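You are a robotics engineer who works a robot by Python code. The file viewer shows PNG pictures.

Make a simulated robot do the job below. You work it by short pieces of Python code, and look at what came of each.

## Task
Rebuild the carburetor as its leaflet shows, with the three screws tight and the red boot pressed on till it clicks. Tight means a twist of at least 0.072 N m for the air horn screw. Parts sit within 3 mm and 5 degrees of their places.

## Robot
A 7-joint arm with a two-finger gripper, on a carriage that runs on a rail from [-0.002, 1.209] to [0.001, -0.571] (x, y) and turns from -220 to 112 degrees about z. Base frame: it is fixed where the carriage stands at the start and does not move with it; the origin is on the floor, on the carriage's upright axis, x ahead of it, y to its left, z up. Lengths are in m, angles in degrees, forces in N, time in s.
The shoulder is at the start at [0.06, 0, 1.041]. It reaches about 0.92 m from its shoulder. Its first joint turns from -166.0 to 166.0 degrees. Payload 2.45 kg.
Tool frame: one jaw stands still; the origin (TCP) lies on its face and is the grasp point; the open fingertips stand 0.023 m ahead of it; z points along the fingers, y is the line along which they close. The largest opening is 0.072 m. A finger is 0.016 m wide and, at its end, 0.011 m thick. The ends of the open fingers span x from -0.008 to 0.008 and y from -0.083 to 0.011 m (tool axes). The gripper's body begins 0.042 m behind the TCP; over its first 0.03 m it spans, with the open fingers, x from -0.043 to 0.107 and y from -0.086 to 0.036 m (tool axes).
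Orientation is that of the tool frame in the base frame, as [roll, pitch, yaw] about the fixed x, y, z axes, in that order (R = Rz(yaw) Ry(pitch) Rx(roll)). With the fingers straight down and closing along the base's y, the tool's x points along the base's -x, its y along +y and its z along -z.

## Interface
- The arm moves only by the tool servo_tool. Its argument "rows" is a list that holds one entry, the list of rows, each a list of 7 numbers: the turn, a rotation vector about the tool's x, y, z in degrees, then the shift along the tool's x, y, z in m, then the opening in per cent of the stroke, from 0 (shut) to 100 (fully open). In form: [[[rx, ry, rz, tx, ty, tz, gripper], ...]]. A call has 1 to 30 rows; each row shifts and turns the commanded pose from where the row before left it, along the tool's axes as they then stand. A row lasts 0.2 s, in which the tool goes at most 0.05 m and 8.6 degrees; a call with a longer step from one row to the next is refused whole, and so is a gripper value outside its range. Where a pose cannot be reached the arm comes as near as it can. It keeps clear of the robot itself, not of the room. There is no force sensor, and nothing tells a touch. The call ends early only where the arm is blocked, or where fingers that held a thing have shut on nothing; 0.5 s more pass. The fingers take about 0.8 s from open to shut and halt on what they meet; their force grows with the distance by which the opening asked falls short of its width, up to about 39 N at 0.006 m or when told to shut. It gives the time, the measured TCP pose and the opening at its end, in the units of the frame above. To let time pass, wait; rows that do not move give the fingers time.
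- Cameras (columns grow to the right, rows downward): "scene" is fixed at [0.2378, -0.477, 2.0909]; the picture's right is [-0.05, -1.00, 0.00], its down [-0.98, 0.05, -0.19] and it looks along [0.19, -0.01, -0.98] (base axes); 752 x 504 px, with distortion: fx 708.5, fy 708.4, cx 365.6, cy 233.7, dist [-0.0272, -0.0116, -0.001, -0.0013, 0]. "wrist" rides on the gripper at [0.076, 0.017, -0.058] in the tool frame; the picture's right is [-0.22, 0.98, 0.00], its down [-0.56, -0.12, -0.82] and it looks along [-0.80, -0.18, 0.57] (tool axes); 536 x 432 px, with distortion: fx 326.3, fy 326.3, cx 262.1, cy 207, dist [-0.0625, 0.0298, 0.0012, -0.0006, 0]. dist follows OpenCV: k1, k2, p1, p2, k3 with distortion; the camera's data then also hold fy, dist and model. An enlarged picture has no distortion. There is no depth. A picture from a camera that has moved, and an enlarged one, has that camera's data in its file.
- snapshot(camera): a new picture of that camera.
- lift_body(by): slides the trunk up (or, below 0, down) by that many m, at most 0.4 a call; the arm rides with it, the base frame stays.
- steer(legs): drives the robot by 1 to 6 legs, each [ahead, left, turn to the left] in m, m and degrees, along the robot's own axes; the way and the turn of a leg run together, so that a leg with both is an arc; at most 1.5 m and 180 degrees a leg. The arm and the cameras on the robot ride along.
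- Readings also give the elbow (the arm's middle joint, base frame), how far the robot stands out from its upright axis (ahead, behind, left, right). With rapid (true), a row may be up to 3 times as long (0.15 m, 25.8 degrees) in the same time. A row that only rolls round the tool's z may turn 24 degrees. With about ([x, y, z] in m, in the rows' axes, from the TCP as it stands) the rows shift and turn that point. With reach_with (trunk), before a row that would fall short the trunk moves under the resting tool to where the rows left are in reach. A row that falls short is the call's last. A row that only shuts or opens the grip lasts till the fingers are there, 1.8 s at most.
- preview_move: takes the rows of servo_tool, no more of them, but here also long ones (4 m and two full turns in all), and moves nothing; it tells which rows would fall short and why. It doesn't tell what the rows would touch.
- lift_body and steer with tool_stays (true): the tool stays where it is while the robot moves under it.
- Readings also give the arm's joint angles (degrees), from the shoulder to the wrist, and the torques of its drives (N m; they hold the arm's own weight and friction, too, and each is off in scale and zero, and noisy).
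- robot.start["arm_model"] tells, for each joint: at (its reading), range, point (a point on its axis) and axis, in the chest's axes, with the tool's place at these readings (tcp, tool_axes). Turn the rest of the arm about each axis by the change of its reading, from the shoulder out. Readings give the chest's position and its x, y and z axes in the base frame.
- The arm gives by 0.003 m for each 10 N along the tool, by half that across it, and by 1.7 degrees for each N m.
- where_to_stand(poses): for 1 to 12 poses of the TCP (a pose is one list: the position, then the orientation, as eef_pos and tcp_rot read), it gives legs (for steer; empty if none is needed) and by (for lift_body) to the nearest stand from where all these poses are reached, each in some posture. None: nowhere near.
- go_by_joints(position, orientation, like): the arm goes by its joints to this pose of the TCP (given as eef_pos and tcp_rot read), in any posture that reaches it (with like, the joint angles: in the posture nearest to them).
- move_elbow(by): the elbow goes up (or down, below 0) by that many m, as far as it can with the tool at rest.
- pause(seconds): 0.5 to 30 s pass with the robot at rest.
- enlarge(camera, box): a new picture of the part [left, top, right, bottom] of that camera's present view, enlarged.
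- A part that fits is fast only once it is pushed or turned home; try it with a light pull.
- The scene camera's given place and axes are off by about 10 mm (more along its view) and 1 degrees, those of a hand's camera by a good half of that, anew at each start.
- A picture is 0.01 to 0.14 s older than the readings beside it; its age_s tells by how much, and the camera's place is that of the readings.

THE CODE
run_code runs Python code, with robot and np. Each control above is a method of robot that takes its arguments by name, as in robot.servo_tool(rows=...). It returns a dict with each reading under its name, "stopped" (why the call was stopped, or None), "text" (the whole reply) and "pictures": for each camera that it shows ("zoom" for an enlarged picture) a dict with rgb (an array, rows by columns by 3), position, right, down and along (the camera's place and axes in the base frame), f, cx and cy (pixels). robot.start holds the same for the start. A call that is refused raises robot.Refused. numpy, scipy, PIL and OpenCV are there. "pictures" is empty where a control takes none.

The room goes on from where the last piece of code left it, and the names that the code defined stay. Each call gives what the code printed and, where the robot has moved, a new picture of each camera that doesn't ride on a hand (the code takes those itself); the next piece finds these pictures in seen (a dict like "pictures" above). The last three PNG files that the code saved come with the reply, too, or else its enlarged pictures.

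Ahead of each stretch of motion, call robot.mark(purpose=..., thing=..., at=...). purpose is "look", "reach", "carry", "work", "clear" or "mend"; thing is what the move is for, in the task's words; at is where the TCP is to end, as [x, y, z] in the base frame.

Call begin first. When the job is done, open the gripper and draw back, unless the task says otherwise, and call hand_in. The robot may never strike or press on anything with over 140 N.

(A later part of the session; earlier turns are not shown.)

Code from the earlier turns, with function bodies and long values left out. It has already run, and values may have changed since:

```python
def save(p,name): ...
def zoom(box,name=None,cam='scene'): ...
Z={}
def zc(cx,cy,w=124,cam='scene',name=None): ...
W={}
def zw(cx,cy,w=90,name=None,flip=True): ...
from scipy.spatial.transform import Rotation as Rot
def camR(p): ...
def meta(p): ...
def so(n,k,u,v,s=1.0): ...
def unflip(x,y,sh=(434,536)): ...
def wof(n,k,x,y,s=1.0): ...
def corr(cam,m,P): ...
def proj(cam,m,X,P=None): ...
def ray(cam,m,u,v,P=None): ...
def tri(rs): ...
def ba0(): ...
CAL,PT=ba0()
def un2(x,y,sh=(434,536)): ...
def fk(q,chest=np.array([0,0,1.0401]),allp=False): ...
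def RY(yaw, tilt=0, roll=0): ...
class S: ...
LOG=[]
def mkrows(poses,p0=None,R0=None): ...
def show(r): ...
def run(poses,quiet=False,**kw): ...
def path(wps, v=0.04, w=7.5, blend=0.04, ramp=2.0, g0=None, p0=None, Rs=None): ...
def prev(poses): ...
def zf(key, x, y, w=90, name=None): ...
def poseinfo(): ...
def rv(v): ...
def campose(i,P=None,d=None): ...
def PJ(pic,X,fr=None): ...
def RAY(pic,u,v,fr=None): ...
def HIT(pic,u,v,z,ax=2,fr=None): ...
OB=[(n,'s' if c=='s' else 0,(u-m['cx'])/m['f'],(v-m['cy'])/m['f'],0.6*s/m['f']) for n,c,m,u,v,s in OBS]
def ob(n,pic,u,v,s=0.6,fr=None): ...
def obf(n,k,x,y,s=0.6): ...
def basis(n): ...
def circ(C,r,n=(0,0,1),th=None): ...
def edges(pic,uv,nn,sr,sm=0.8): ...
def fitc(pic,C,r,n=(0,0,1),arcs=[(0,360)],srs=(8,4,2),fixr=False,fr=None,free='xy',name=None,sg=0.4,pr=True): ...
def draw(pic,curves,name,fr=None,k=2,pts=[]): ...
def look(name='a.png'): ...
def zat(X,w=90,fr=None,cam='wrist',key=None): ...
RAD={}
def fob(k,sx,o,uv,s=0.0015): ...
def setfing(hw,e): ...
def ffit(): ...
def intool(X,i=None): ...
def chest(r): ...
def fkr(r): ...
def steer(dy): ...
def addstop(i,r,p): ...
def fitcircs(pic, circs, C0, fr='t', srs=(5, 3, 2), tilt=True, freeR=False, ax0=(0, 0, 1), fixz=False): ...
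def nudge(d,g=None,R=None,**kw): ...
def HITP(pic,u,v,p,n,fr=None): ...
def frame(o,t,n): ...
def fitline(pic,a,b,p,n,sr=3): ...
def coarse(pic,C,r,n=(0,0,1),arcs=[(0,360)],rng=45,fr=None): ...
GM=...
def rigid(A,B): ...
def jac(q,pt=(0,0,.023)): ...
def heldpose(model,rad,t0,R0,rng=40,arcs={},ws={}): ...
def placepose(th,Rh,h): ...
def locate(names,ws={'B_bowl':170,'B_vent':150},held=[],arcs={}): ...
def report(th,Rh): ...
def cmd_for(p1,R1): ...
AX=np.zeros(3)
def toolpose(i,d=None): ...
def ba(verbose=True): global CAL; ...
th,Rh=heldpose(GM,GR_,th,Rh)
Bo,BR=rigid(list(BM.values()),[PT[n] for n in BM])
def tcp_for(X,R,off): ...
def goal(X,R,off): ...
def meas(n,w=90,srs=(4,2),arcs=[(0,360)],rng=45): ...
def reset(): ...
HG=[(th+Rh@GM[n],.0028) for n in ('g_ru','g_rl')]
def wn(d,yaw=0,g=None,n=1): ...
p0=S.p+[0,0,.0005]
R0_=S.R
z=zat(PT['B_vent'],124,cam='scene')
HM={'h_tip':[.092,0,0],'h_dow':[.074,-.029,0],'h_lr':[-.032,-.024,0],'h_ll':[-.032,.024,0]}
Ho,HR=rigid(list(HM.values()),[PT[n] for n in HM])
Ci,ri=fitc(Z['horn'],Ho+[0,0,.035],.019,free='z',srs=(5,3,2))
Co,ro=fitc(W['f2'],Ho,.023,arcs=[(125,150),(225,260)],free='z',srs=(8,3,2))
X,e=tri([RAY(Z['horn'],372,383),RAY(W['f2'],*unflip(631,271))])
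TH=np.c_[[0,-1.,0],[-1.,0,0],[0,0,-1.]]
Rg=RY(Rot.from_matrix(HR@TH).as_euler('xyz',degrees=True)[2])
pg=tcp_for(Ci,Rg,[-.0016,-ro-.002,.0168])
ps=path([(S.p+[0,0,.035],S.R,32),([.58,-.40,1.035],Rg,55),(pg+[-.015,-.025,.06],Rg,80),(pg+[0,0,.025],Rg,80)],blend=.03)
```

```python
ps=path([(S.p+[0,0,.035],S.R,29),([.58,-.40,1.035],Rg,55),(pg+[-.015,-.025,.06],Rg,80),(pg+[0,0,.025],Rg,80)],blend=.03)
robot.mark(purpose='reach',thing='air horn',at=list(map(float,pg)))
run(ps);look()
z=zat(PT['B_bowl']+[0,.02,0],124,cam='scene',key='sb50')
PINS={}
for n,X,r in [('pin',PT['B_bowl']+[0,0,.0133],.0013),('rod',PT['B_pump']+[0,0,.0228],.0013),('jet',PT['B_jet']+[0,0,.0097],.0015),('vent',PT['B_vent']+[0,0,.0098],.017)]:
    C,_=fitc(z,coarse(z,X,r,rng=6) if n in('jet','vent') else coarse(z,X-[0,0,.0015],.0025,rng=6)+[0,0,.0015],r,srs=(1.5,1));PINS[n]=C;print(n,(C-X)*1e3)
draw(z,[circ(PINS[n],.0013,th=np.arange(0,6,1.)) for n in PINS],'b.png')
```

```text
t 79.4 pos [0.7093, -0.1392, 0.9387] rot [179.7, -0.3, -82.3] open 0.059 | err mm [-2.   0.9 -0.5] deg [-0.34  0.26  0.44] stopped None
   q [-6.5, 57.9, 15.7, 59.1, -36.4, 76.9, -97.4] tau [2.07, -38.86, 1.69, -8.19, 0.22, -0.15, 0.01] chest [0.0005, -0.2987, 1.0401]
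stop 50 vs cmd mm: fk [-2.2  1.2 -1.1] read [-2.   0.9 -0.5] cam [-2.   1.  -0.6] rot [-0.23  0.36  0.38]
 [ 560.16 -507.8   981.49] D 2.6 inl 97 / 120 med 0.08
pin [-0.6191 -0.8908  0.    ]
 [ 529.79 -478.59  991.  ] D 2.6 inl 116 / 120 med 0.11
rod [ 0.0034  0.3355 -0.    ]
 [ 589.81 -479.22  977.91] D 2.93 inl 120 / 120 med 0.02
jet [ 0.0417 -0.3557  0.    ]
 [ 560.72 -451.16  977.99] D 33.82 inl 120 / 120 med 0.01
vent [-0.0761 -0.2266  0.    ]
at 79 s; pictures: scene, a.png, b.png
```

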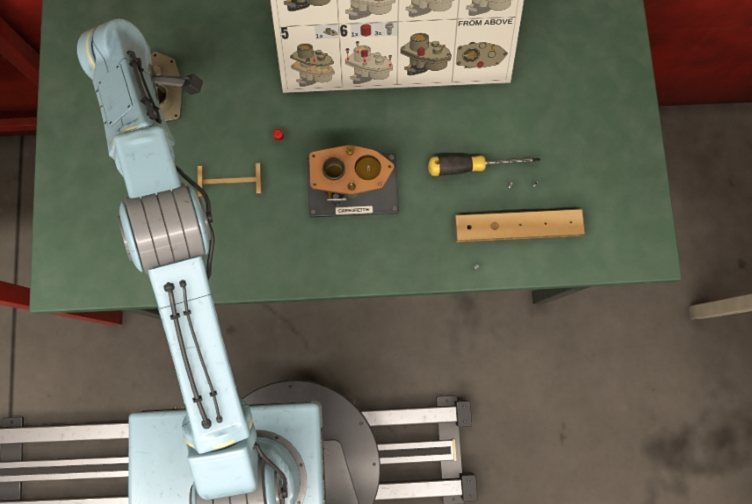

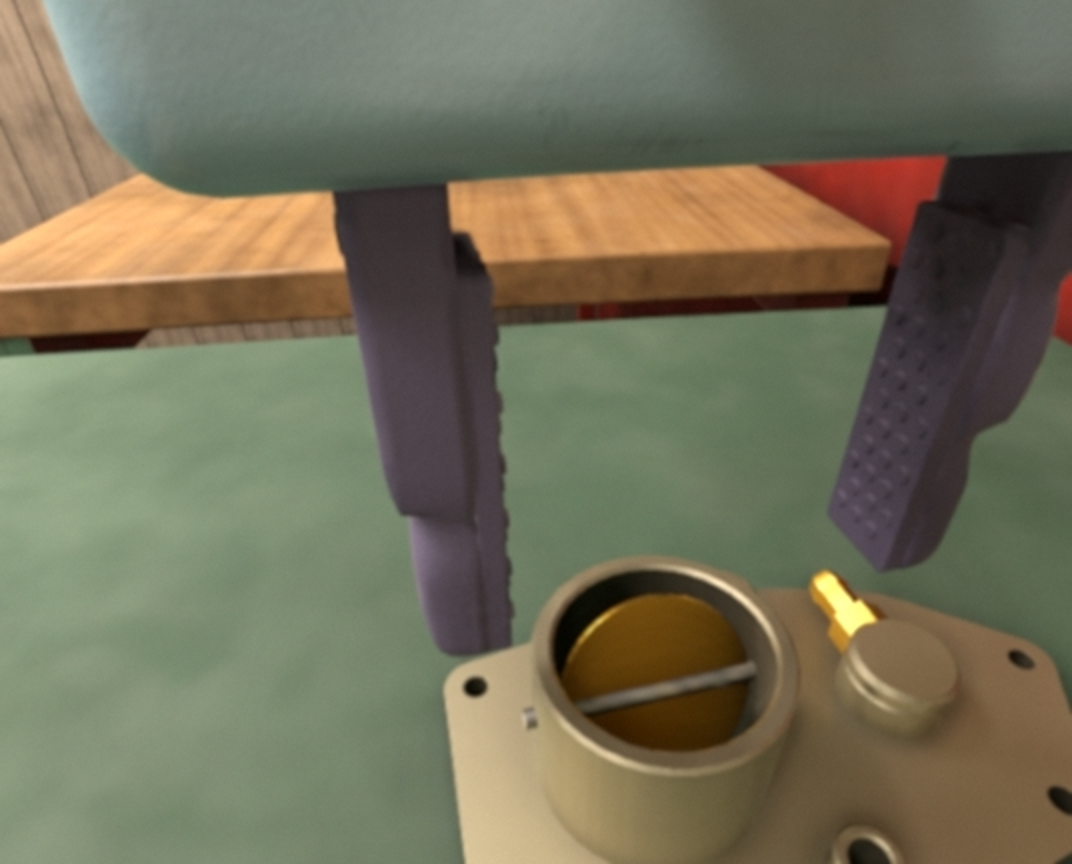

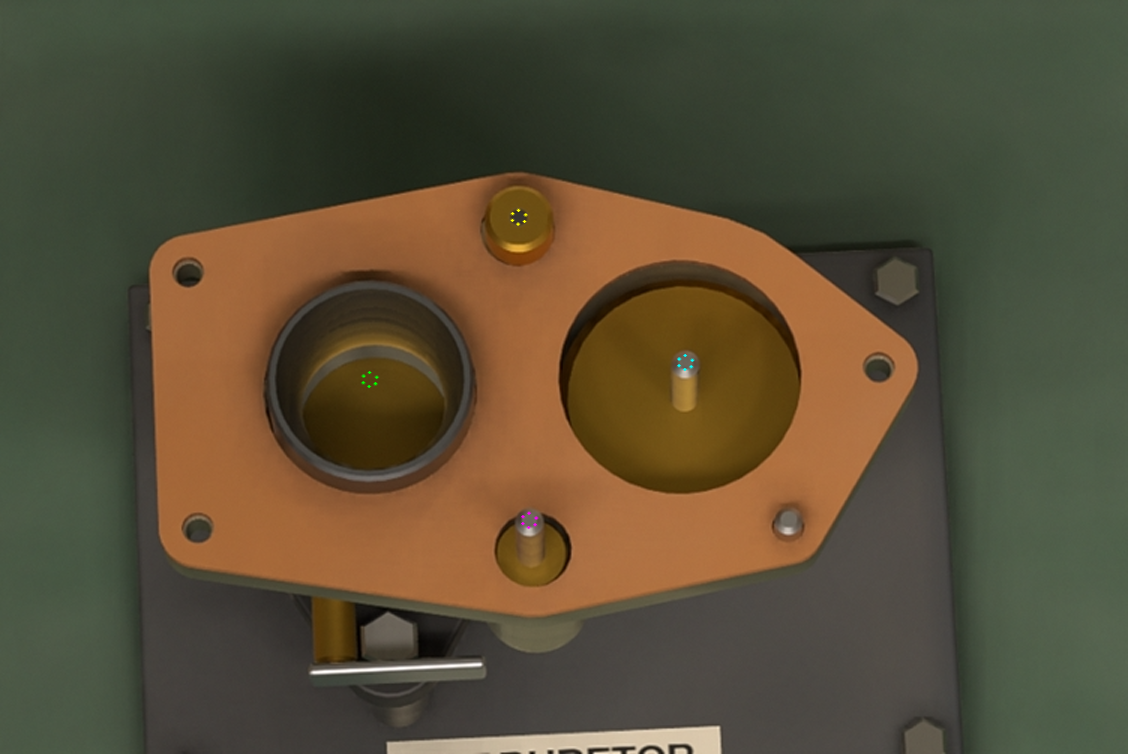

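```python
for n in ['h_ll','h_tip','h_dow']: RAD[n]=(.0028,(0,0,1))
locate(['h_ll','h_tip','h_dow'])
z=zat(Ci,170);Ci2,ri=fitc(z,Ci,.01925,arcs=[(190,370)],free='z',srs=(6,3,2));print((Ci2-Ho)*1e3,intool(Ci2)*1e3)
z=zat(Ho+HR@[.056,0,.012],110);Cc,rc=fitc(z,Ho+HR@[.056,0,.012],.009,free='z',srs=(20,10,4,2));print((Cc-Ho)@HR*1e3);draw(z,[circ(Cc,rc)],'b.png')
pg=goal(Ci2,Rg,[-.0016,-.023-.0007,.0168])
run(path([(pg+Rg@[0,.001,-.012],Rg,78),(pg,Rg,74)],v=.012,ramp=1)+[(pg,Rg,50)]);look()
HM['h_boss']=[.028,-.031,.0065];HM['h_top']=[0,0,(Ci2-Ho)[2]]
HRAD={'h_tip':.0028,'h_lr':.0028,'h_boss':.0035,'h_top':ri};HARC={'h_top':[(170,370)]}
p5,R5=toolpose(len(LOG));thh,Rhh=heldpose(HM,HRAD,R5.T@(Ho-p5),R5.T@HR,arcs=HARC,ws={'h_top':200})
```

```text
h_ll [ 700.97 -117.54  863.95] D 5.72 inl 120 / 120 med 0.23
h_tip [ 827.23 -125.51  863.98] D 5.69 inl 120 / 120 med 0.26
h_dow [ 813.05 -156.56  863.99] D 5.67 inl 74 / 120 med 0.23
located: true-cmd mm [-2.31 -0.38 -0.91] deg [-0.21  0.43  0.33] res [-0.2  0.4 -0.2  0.2  0.8 -0.5 -0.2  0.4  0.7  0.2 -0.4 -0.5]
 [ 735.44 -137.    897.45] D 38.56 inl 47 / 60 med 0.38
[ 0.      0.     33.5051] [ -0.071  -26.9632  40.5945]
 [ 790.98 -129.94  877.09] D 19.55 inl 84 / 120 med 0.29
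[56.0006  0.0006 13.1101]
t 81.3 pos [0.7115, -0.14, 0.9135] rot [179.7, -0.2, -82.3] open 0.045 | err mm [-3.   1.2 -1.7] deg [-0.24  0.27  0.44] stopped None
   q [-6.3, 59.9, 15.7, 59.3, -36.0, 74.1, -96.4] tau [1.82, -38.23, 1.45, -8.66, 0.18, 0.05, -0.02] chest [0.0004, -0.2987, 1.0401]
stop 51 vs cmd mm: fk [-2.5  0.6 -1.3] read [-3.   1.2 -1.7] cam [-2.2  0.2 -1.8] rot [-0.22  0.27  0.42]
 [  -2.94 -116.66   49.42] D 5.74 inl 120 / 120 med 0.24
 [20.67  8.64 50.22] D 5.83 inl 98 / 120 med 0.23
 [ 28.03 -51.88  43.4 ] D 7.15 inl 107 / 120 med 0.02
 [ -3.33 -23.52  16.44] D 38.56 inl 66 / 67 med 0.21
held: dt [-0.51  0.71 -0.68] drot [ 0.16  0.06 -0.09] res [-0.6 -0.1 -1.7 -1.4  2.3 -0.9 -0.3  2.5] sd [0.03 0.03 0.06 0.03 0.09 0.02]
at 81 s; pictures: scene, b.png, a.png
```

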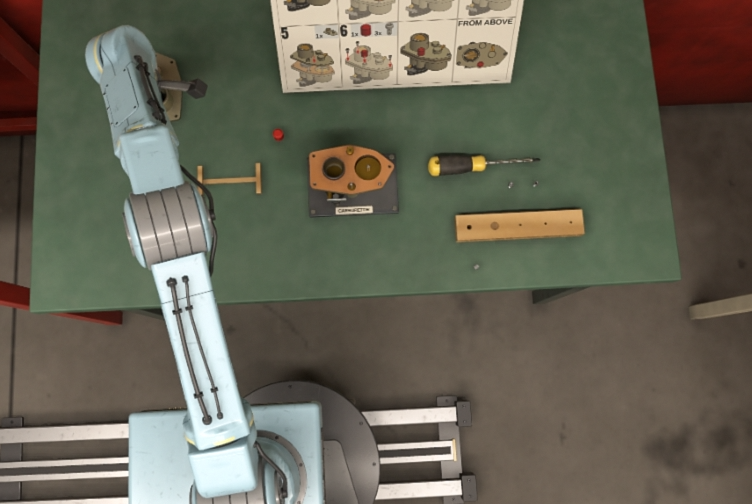

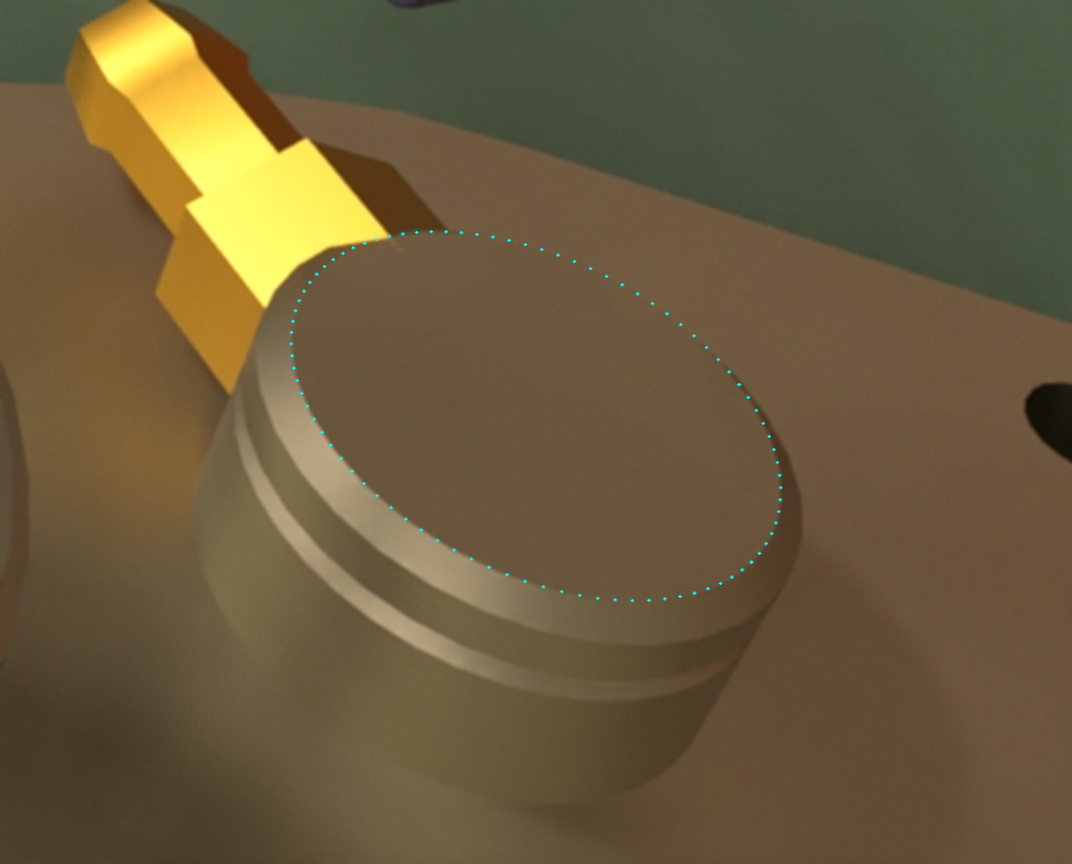

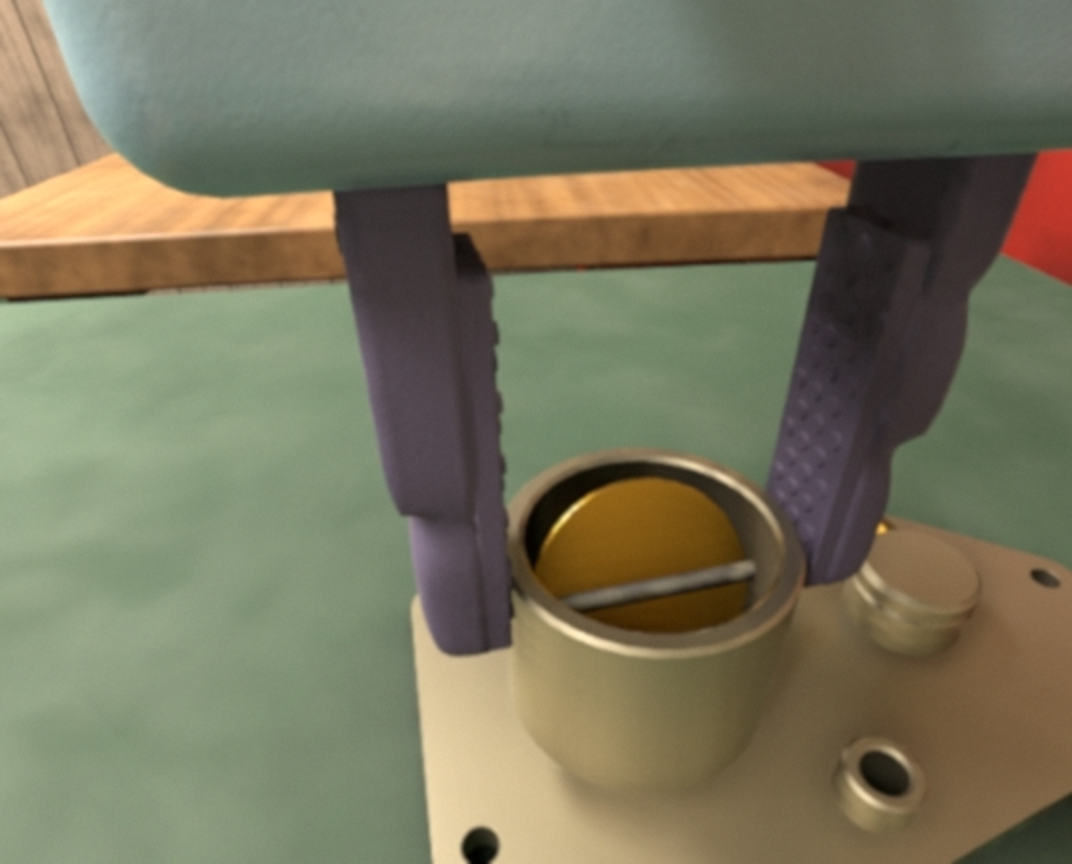

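```python
pp,Rp=placepose(thh,Rhh,.040);pp=pp-Rp@AX+[.0012,-.0004,.0007];print(pp,Rot.from_matrix(Rp).as_euler('xyz',degrees=True))
robot.mark(purpose='carry',thing='air horn',at=list(map(float,pp-[0,0,.032])))
ps=path([(S.p+[0,0,.04],Rg,50),([.625,-.29,1.075],RY(220),50),(pp+[0,0,.016],Rp,50),(pp,Rp,50)])
for p_,R_,g_ in ps: print(p_,p_+R_@(thh+Rhh@[.099,0,-.006]))
run(ps+[ps[-1]]);look();thh,Rhh=heldpose(HM,HRAD,thh,Rhh,arcs=HARC,ws={'h_top':200})
z=zat(PT['B_bowl']+[0,.01,.02],124,cam='scene');draw(z,[],'b.png')
```

```text
[ 0.5606 -0.4289  1.0584] [ 179.5214   -0.1327 -179.6073]
[ 0.7145 -0.1412  0.9279] [ 0.8358 -0.1235  0.8735]
[ 0.7132 -0.1432  0.9508] [ 0.8346 -0.1255  0.8964]
[ 0.7038 -0.1589  0.9694] [ 0.8264 -0.1557  0.915 ]
[ 0.6926 -0.1775  0.9844] [ 0.8146 -0.1896  0.93  ]
[ 0.6814 -0.1961  0.9994] [ 0.801  -0.2233  0.945 ]
[ 0.6703 -0.2147  1.0144] [ 0.7855 -0.2566  0.9599]
[ 0.6591 -0.2333  1.0294] [ 0.7682 -0.2892  0.9749]
[ 0.6479 -0.2519  1.0443] [ 0.7492 -0.321   0.9899]
[ 0.6367 -0.2705  1.0593] [ 0.7286 -0.3517  1.0049]
[ 0.6254 -0.2907  1.0707] [ 0.7065 -0.3826  1.0163]
[ 0.6139 -0.3139  1.0749] [ 0.6829 -0.4152  1.0202]
[ 0.6023 -0.339   1.0748] [ 0.658 -0.448  1.02 ]
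[ 0.5907 -0.3641  1.0747] [ 0.6323 -0.4791  1.0197]
[ 0.579  -0.3892  1.0746] [ 0.606  -0.5084  1.0194]
[ 0.5674 -0.4143  1.0744] [ 0.5793 -0.5359  1.0191]
[ 0.5609 -0.4284  1.0704] [ 0.5638 -0.5505  1.0149]
[ 0.5606 -0.4289  1.0584] [ 0.5636 -0.551   1.0029]
t 85.3 pos [0.5597, -0.4292, 1.0588] rot [179.7, -0.2, -179.5] open 0.045 | err mm [-0.9 -0.3  0.4] deg [-0.18  0.07  0.11] stopped None
   q [11.0, 27.7, -5.9, 95.0, -15.0, 67.9, -36.9] tau [2.01, -29.5, -0.25, -9.18, 0.07, -0.05, 0.02] chest [0.0006, -0.2988, 1.0401]
stop 52 vs cmd mm: fk [-2.2  0.6 -0.3] read [-0.9 -0.3  0.4] cam [-1.2 -1.   0.5] rot [-0.14  0.1   0.09]
 [  -2.32 -115.44   48.49] D 5.69 inl 120 / 120 med 0.22
 [20.98  8.67 49.61] D 5.84 inl 95 / 120 med 0.2
 [ 28.32 -51.35  42.61] D 7.1 inl 100 / 120 med 0.02
 [ -2.79 -23.37  15.77] D 38.56 inl 66 / 67 med 0.23
held: dt [ 0.06  0.07 -0.21] drot [-0.14 -0.12 -0.06] res [ 0.4  0.2 -0.9  0.4 -0.2 -1.4  0.9  0.9] sd [0.03 0.03 0.06 0.03 0.09 0.02]
at 85 s; pictures: scene, a.png, b.png
```

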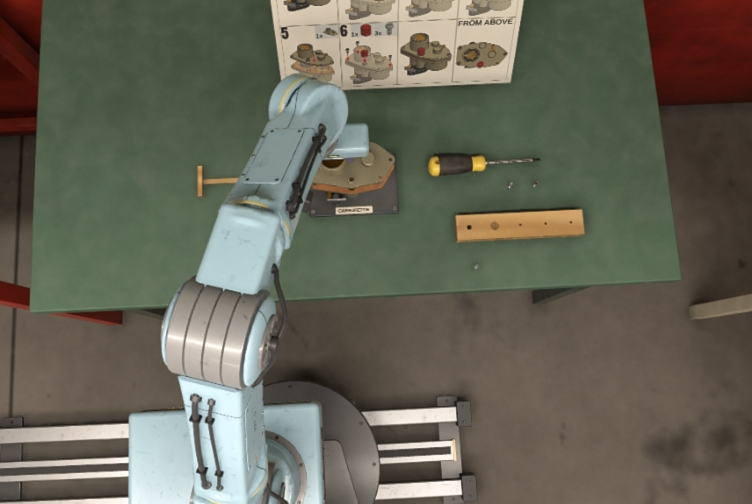

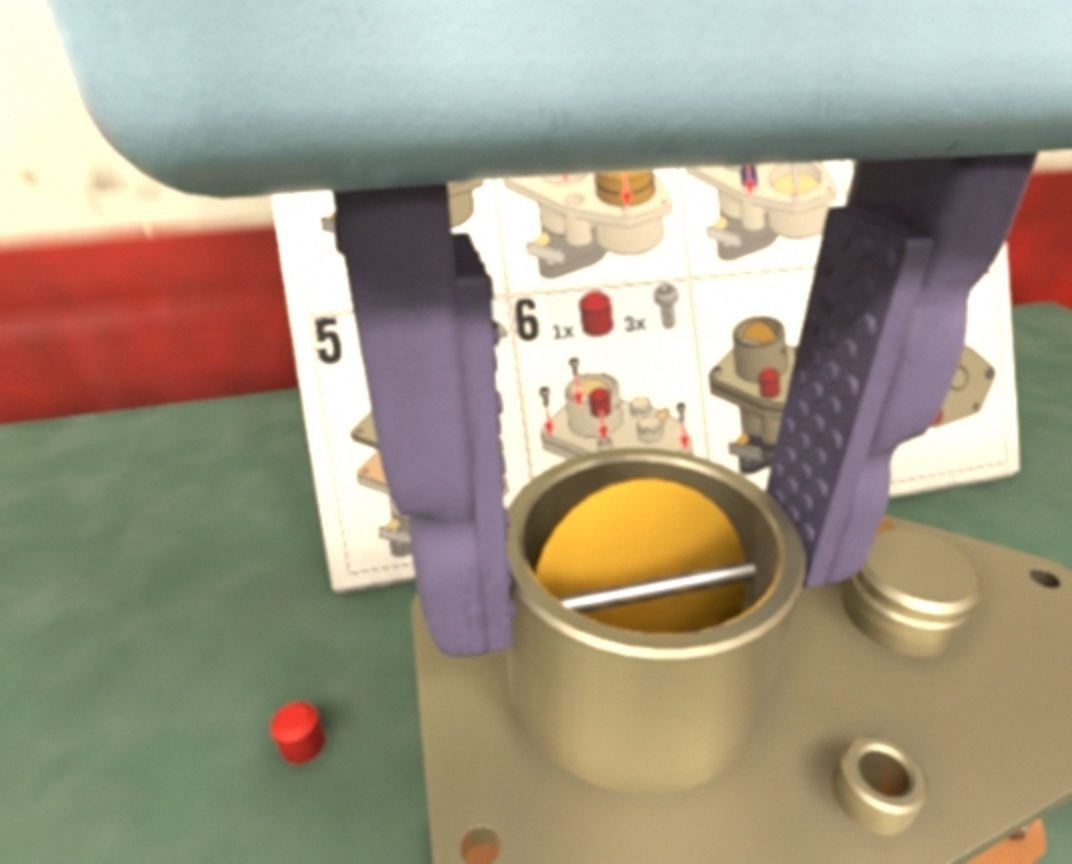

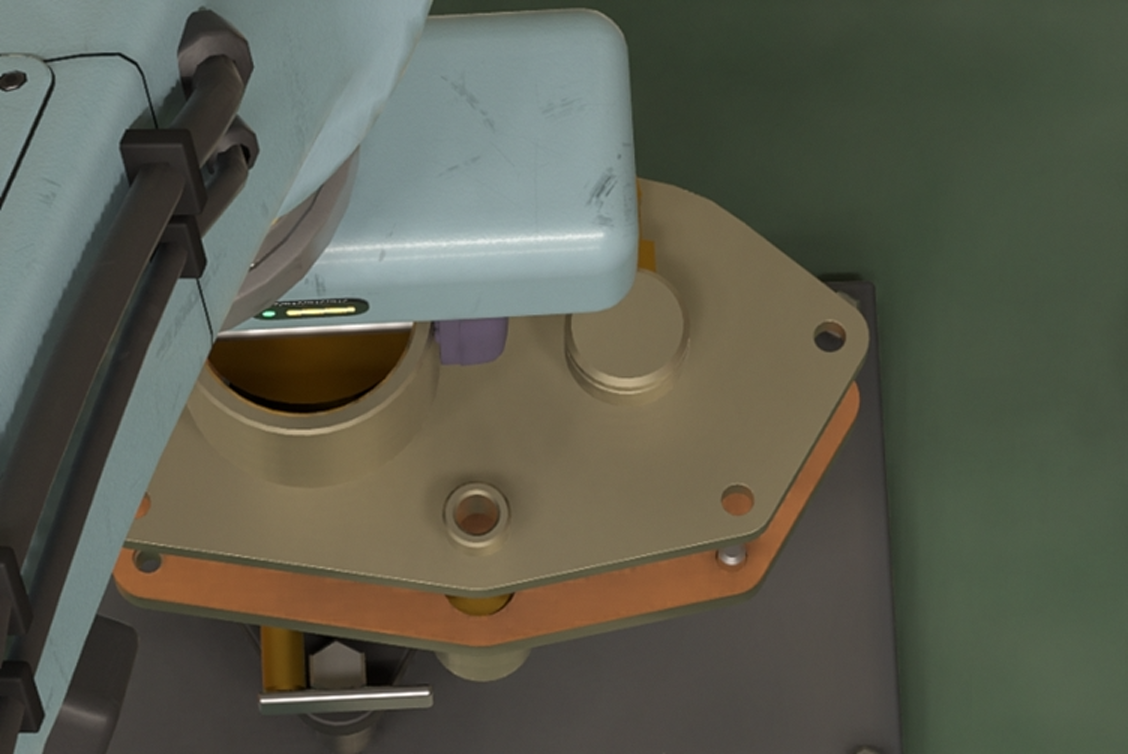

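```python
HH=lambda:[(thh+Rhh@HM[n],r) for n,r in [('h_tip',.0028),('h_dow',.0028),('h_boss',.0035)]]
locate(['boot'],held=HH());report(thh,Rhh)
def step_to(th,Rh,h,gain=.75,bias=(0,0),rg=.6):
    pp,Rp=cmd_for(*placepose(th,Rh,h));pp=pp+[bias[0]*1e-3,bias[1]*1e-3,0]
    w=Rot.from_matrix(Rp@S.R.T).as_rotvec();piv=th+Rh@[.04,-.015,0]
    a=S.p+S.R@piv;b=pp+Rp@piv;R=rv(w*rg)@S.R;c=a+(b-a)*[gain,gain,1];return c-R@piv,R
pp,Rp=step_to(thh,Rhh,.031,bias=(-.1,-.1))
run([(pp+[0,0,.004],Rp,50),(pp,Rp,50),(pp,Rp,50)]);look(None);locate(['boot'],held=HH());report(thh,Rhh)
z=zat(PT['B_bowl']+[0,.01,.02],124,cam='scene');draw(z,[],'b.png')
```

```text
boot [ 659.64 -351.32  878.26] D 12.0 inl 87 / 120 med 0.11
 [ 560.87 -542.88 1009.16] D 5.68 inl 120 / 120 med 0.03
 [ 531.83 -525.02 1009.14] D 5.77 inl 120 / 120 med 0.23
 [ 529.43 -479.17 1015.64] D 7.53 inl 98 / 120 med 0.18
located: true-cmd mm [-3.13  1.05  0.27] deg [-0.1   0.08  0.17] res [-0.1  0.3  0.3  0.4 -0.3  0.9  0.2  0.1  0.4  0.1  0.5  0.7 -1.  -0.8]
   vent [-0.41 -0.   41.21]
   jet [-0.3   0.12 41.21]
   pump [-0.3  -0.13 41.16]
   dowel [-0.11 -0.12 41.13]
   rot err [ 0.05 -0.04  0.23]
t 86.2 pos [0.5588, -0.4278, 1.0478] rot [179.7, -0.3, -179.5] open 0.045 | err mm [-2.1  1.1 -0.4] deg [-0.15  0.14  0.25] stopped None
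   q [11.1, 28.4, -5.8, 95.8, -14.4, 66.1, -36.4] tau [1.56, -28.38, -0.21, -9.52, 0.07, -0.14, 0.03] chest [0.0005, -0.2987, 1.0401]
stop 53 vs cmd mm: fk [-2.4  0.4 -0.5] read [-2.1  1.1 -0.4] cam [ 0.5 -0.6  0.6] rot [-0.07  0.14  0.25]
boot [ 659.46 -350.86  878.26] D 11.99 inl 86 / 120 med 0.09
 [ 561.13 -543.05  998.7 ] D 5.68 inl 120 / 120 med 0.03
 [ 532.07 -525.17  998.73] D 5.68 inl 120 / 120 med 0.03
 [ 529.64 -479.28 1005.25] D 7.48 inl 96 / 120 med 0.19
located: true-cmd mm [-3.13  0.94  0.09] deg [-0.08  0.09  0.29] res [-0.1  0.   0.3 -0.  -0.6  0.4 -0.   0.2  0.3  0.3  0.5  0.7 -0.7 -1.1]
   vent [-0.16 -0.16 30.83]
   jet [-0.06 -0.05 30.81]
   pump [-0.06 -0.27 30.81]
   dowel [ 0.11 -0.26 30.78]
   rot err [ 0.04 -0.    0.21]
at 86 s; pictures: scene, b.png
```

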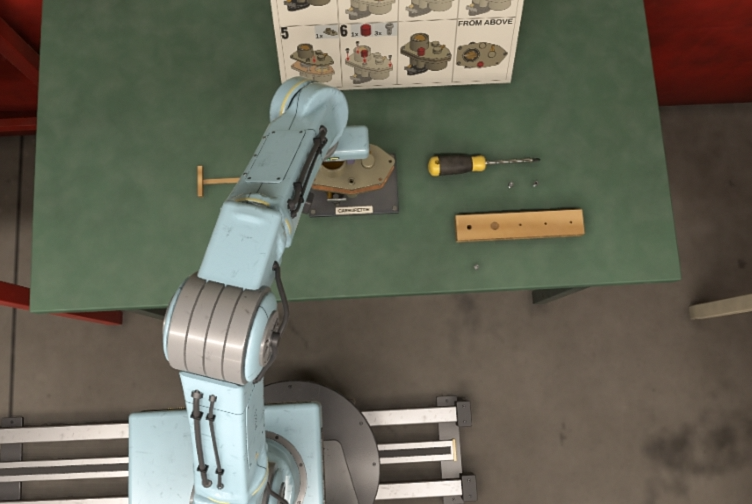

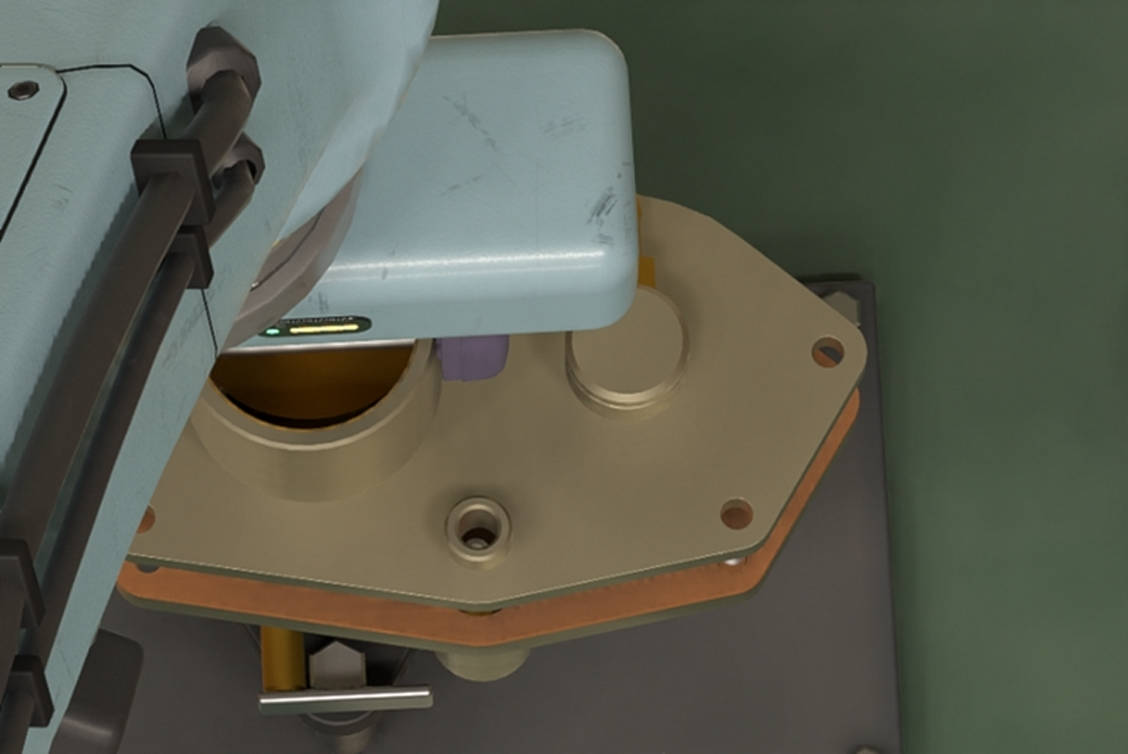

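```python
pp,Rp=step_to(thh,Rhh,.0168,gain=.5,bias=(-.05,-.1),rg=.5)
run(path([(pp,Rp,50)],v=.005,ramp=1));look(None);locate(['boot'],held=HH()[:2]);report(thh,Rhh)
z=zat(PT['B_bowl']+[0,.01,.02],124,cam='scene');draw(z,[],'b.png')
```

```text
t 87.3 pos [0.5589, -0.4274, 1.0318] rot [179.7, -0.2, -179.5] open 0.045 | err mm [-2.1  1.4 -2.3] deg [-0.13  0.04  0.35] stopped None
   q [11.1, 29.3, -5.7, 97.1, -13.3, 63.3, -35.6] tau [1.92, -29.69, -0.23, -8.92, 0.01, -0.09, 0.01] chest [0.0006, -0.2987, 1.0401]
stop 54 vs cmd mm: fk [-2.5  1.1 -1.1] read [-2.1  1.4 -2.3] cam [-2.7 -0.4  0.6] rot [-0.05  0.04  0.38]
boot [ 659.38 -350.73  878.26] D 12.03 inl 83 / 120 med 0.12
 [ 560.76 -542.49  984.06] D 5.64 inl 120 / 120 med 0.05
 [ 531.67 -524.62  984.04] D 5.66 inl 115 / 120 med 0.1
located: true-cmd mm [-3.49  1.45 -0.62] deg [-0.05  0.02  0.34] res [ 0.1  0.1  0.2 -0.1 -0.3 -0.5 -0.1  0.1  0.2 -0.1 -0.  -0.1]
   vent [-0.38  0.41 16.1 ]
   jet [-0.31  0.49 16.11]
   pump [-0.3   0.33 16.04]
   dowel [-0.18  0.33 16.  ]
   rot err [ 0.04 -0.07  0.16]
at 87 s; pictures: scene, b.png
```

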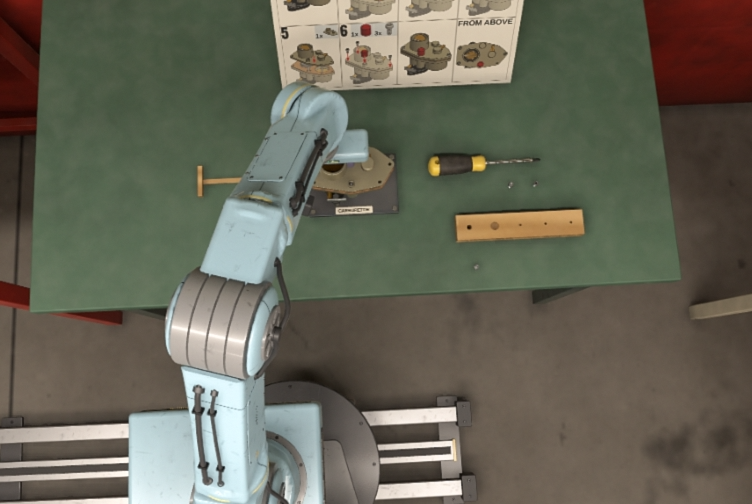

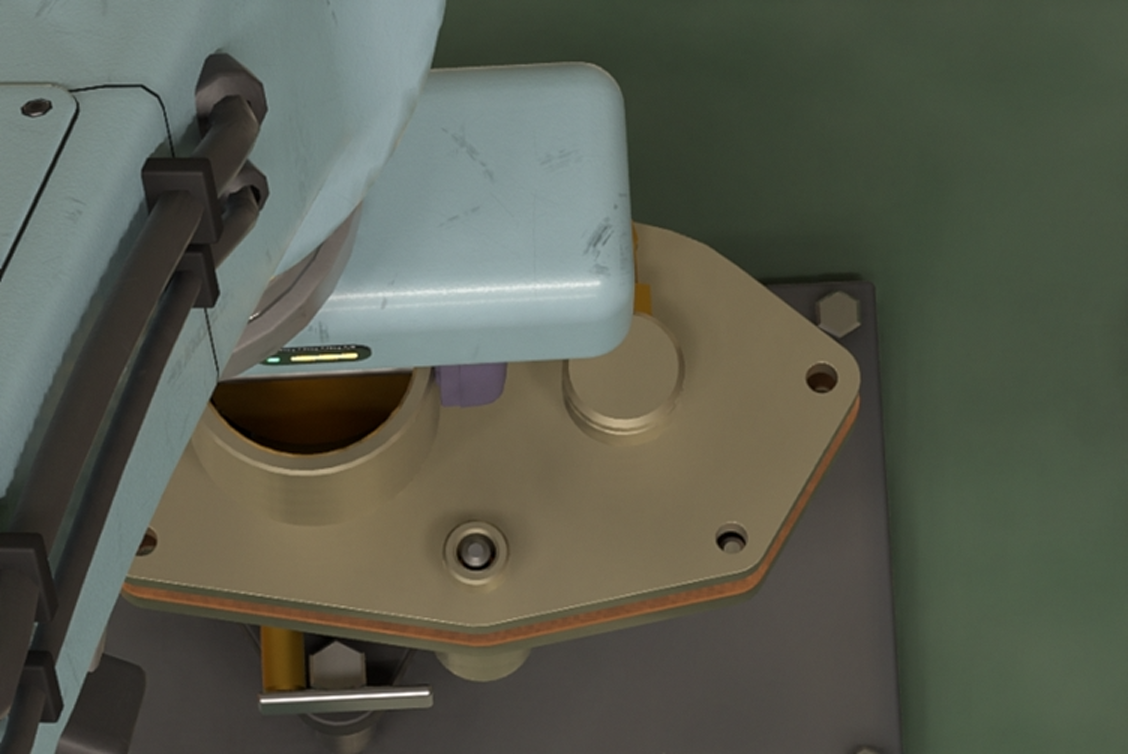

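```python
p0=S.p+[.0002,-.0004,0]
run([(p0+[0,0,-.0003],S.R,50),(p0+[0,0,-.002],S.R,50),(p0+[0,0,-.0052],S.R,50)]);look(None);locate(['boot'],held=HH()[:2]);report(thh,Rhh)
z=zat(PT['B_bowl']+[0,.01,.02],124,cam='scene');draw(z,[],'b.png')
```

```text
t 88.3 pos [0.56, -0.4282, 1.0285] rot [179.7, -0.3, -179.5] open 0.045 | err mm [-1.2  1.  -0.4] deg [-0.13  0.14  0.35] stopped None
   q [11.1, 29.8, -5.7, 97.1, -13.2, 62.7, -35.4] tau [1.97, -28.4, -0.17, -8.45, 0.18, -0.23, -0.04] chest [0.0005, -0.2987, 1.0401]
stop 55 vs cmd mm: fk [-1.5  0.8 -0.3] read [-1.2  1.  -0.4] cam [-1.4 -0.4 -0.7] rot [-0.16  0.1   0.34]
boot [ 659.69 -350.64  878.26] D 12.04 inl 91 / 120 med 0.19
 [ 561.8  -543.28  979.56] D 5.61 inl 120 / 120 med 0.03
 [ 532.78 -525.34  979.54] D 5.62 inl 120 / 120 med 0.03
located: true-cmd mm [-2.47  1.18 -0.43] deg [-0.16  0.11  0.34] res [ 0.2  0.  -0.1 -0.   0.1  0.1  0.  -0.1 -0.3 -0.2  0.2  0.2]
   vent [ 0.76 -0.35 11.12]
   jet [ 0.83 -0.27 11.14]
   pump [ 0.83 -0.44 11.17]
   dowel [ 0.96 -0.43 11.22]
   rot err [-0.06  0.02  0.16]
at 88 s; pictures: scene, b.png
```

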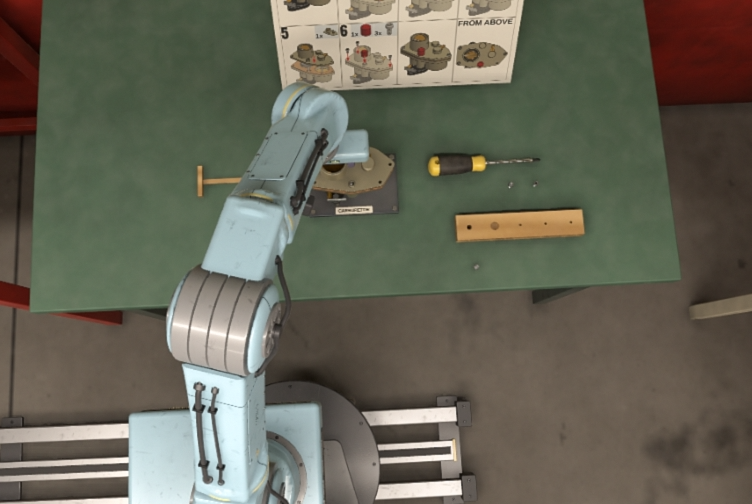

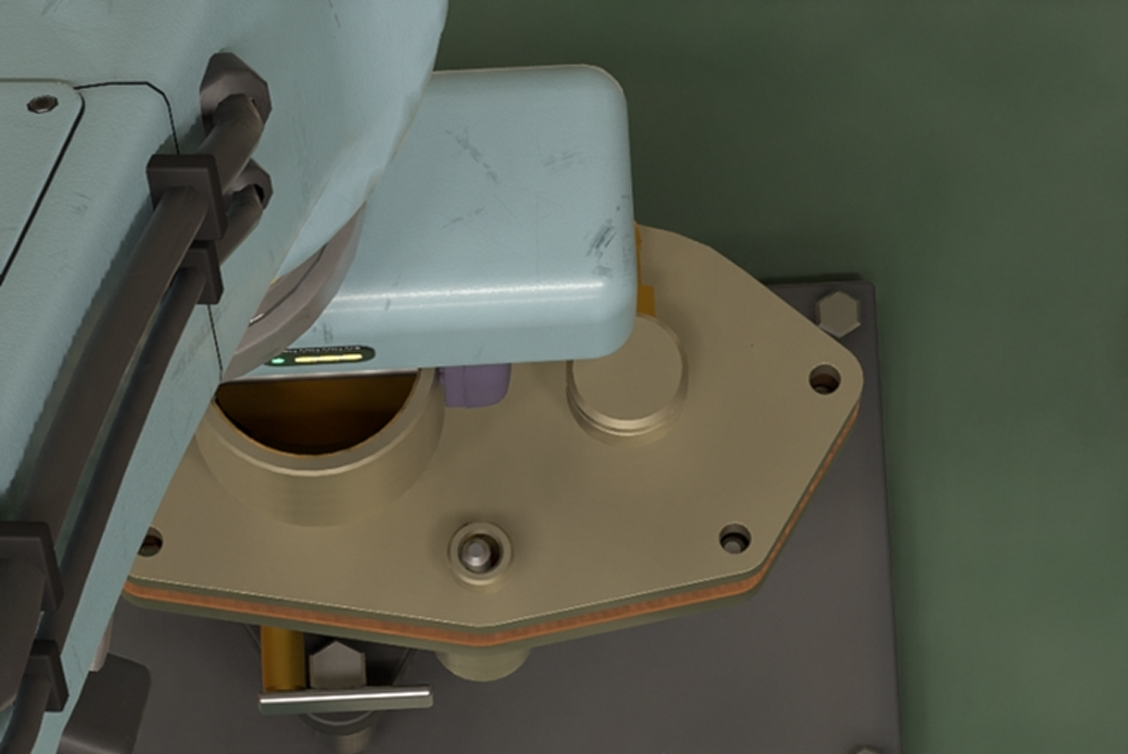

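```python
p0=S.p+[-.00055,.0002,0]
run([(p0,S.R,50),(p0+[0,0,-.0018],S.R,50),(p0+[0,0,-.004],S.R,50)]);look(None);locate(['boot'],held=HH()[:2]);report(thh,Rhh)
z=zat(PT['B_bowl']+[0,.01,.02],124,cam='scene');draw(z,[],'b.png')
t2,R2=heldpose(HM,{k:HRAD[k] for k in ['h_tip','h_lr','h_top']},thh,Rhh,arcs=HARC,ws={'h_top':200})
```

```text
t 89.1 pos [0.5598, -0.4272, 1.0252] rot [179.7, -0.2, -179.6] open 0.045 | err mm [-0.9  1.8  0.3] deg [-0.13  0.04  0.25] stopped None
   q [11.1, 30.0, -5.7, 97.4, -12.9, 62.0, -35.1] tau [2.06, -27.82, -0.13, -7.94, 0.01, -0.19, -0.04] chest [0.0003, -0.2987, 1.0402]
stop 56 vs cmd mm: fk [-1.1  0.6  0.6] read [-0.9  1.8  0.3] cam [-0.6 -0.7  1.2] rot [-0.11 -0.01  0.25]
boot [ 660.32 -350.82  878.26] D 12.07 inl 94 / 120 med 0.22
 [ 561.34 -542.84  976.29] D 5.64 inl 120 / 120 med 0.02
 [ 532.36 -524.95  976.22] D 5.68 inl 120 / 120 med 0.04
located: true-cmd mm [-2.29  1.34  0.05] deg [-0.1   0.03  0.31] res [ 0.1  0.2 -0.5  0.1  0.5  0.7  0.1 -0.2 -0.1 -0.2 -0.1  0.4]
   vent [0.45 0.05 7.59]
   jet [0.52 0.11 7.63]
   pump [ 0.52 -0.02  7.56]
   dowel [ 0.62 -0.02  7.56]
   rot err [-0.01 -0.07  0.13]
 [  -2.19 -115.49   48.51] D 5.68 inl 118 / 120 med 0.27
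 [21.18  8.67 49.36] D 5.78 inl 94 / 120 med 0.24
 [ -2.72 -23.35  15.55] D 38.56 inl 40 / 67 med 0.49
held: dt [ 0.23  0.03 -0.16] drot [-0.07  0.29 -0.03] res [-0.  0.  0.  0. -0. -0.] sd [0.04 0.03 0.06 0.03 0.12 0.02]
at 89 s; pictures: scene, b.png
```

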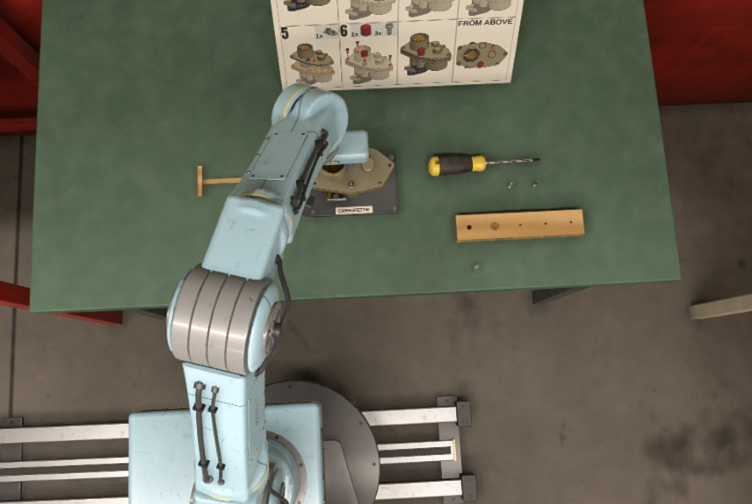

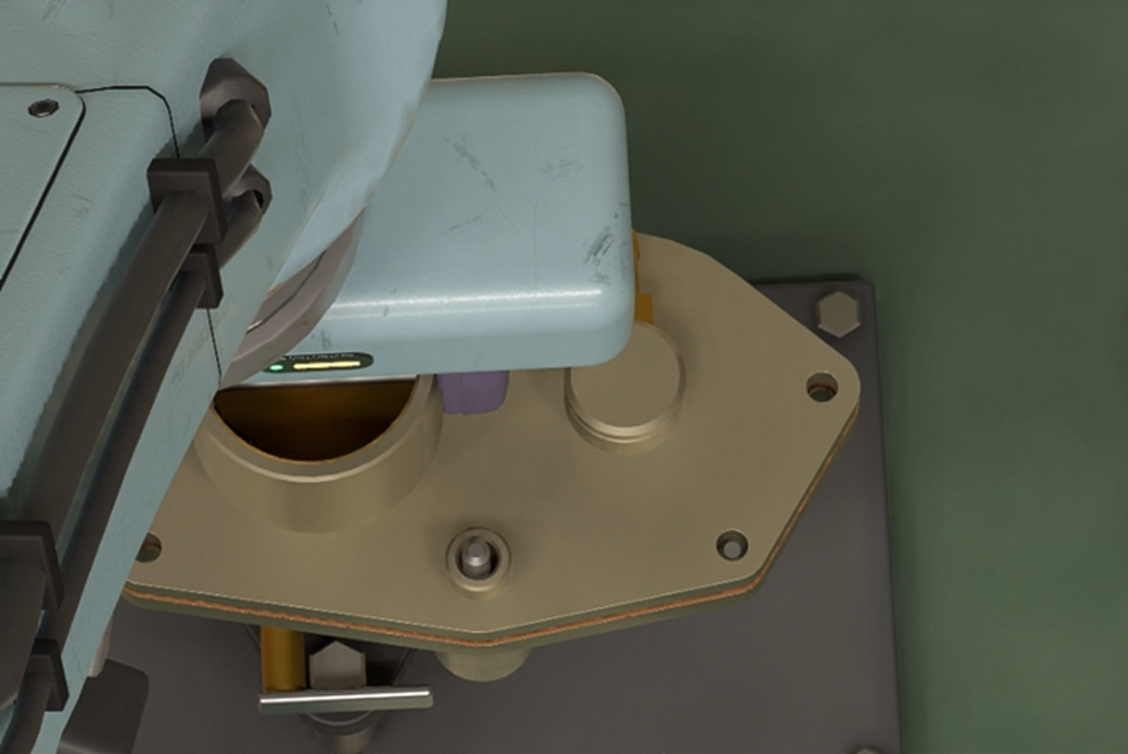

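```python
p0=S.p+[-.0004,0,.0002];R0_=S.R
run([(p0,R0_,50)])
robot.mark(purpose='clear',thing='air horn',at=list(map(float,p0+[0,0,.03])))
run([(p0,R0_,72),(p0+R0_@[0,.0015,-.001],R0_,72)]+path([(p0+R0_@[0,.002,-.024],R0_,72)],p0=p0+R0_@[0,.0015,-.001],g0=72,v=.02,ramp=1));look()
OB[:]=[o for o in OB if o[1] not in (52,53,54,55,56)]
z=W['s16']
for n in ['s1','s2']:
    X=PT[n];C0,r0=fitc(z,X,.003,srs=(4,2));C1,r1=fitc(z,C0-[0,0,.0012],.0047,arcs=[(60,200)],free='z',srs=(5,2));C2,r2=fitc(z,C0-[0,0,.004],r1,arcs=[(105,150)],free='z',fixr=True,srs=(6,2));C3,r3=fitc(z,C0-[0,0,.0155],.0025,arcs=[(60,200)],free='z',srs=(6,2))
    print(n,(C0-C1)[2],(C0-C2)[2],(C0-C3)[2],C3[2])
draw(z,[circ(C0,r0),circ(C1,r1),circ(C2,r2),circ(C3,r3)],'b.png')
z=zat(PT['B_bowl']+[0,.01,.02],124,cam='scene',key='sb58');draw(z,[circ(Bo+BR@HM[n]+[0,0,.008],.0028) for n in ['h_tip','h_dow','h_lr']],'c.png')
```

```text
t 89.6 pos [0.5595, -0.4272, 1.0251] rot [179.7, 0.0, -179.8] open 0.045 | err mm [-0.8  1.8 -0. ] deg [-0.13 -0.16  0.05] stopped None
   q [11.1, 29.9, -5.7, 97.7, -12.8, 61.8, -35.0] tau [1.89, -27.94, -0.33, -6.96, -0.08, 0.24, -0.06] chest [0.0006, -0.2988, 1.0401]
t 91.2 pos [0.5584, -0.4273, 1.0499] rot [179.6, -0.3, -179.7] open 0.0518 | err mm [-1.9 -0.1  0.7] deg [-0.03  0.14  0.15] stopped None
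   q [10.9, 28.3, -5.9, 95.9, -14.5, 66.2, -35.9] tau [1.96, -26.88, -0.19, -8.19, 0.11, 0.03, -0.04] chest [0.0003, -0.2987, 1.0401]
stop 58 vs cmd mm: fk [-2.7 -0.3 -0.9] read [-1.9 -0.1  0.7] cam [-1.4  0.9 -0.5] rot [-0.11  0.18  0.08]
 [ 545.89 -762.7   874.53] D 5.75 inl 87 / 120 med 0.19
 [ 545.89 -762.7   873.69] D 8.85 inl 41 / 47 med 0.2
 [ 545.89 -762.7   870.31] D 8.85 inl 14 / 15 med 0.37
 [ 545.89 -762.7   859.77] D 4.79 inl 45 / 47 med 0.3
s1 0.0008441244646236745 0.004228561228383221 0.014759507214243794 0.8597741593736897
 [ 545.86 -807.57  874.55] D 5.78 inl 86 / 120 med 0.21
 [ 545.86 -807.57  873.46] D 8.63 inl 40 / 47 med 0.33
 [ 545.86 -807.57  870.23] D 8.63 inl 15 / 15 med 0.23
 [ 545.86 -807.57  859.92] D 4.93 inl 43 / 47 med 0.2
s2 0.0010935587495090049 0.004325569674160867 0.01462630738349635 0.8599243200074237
at 91 s; pictures: scene, a.png, b.png, c.png
```

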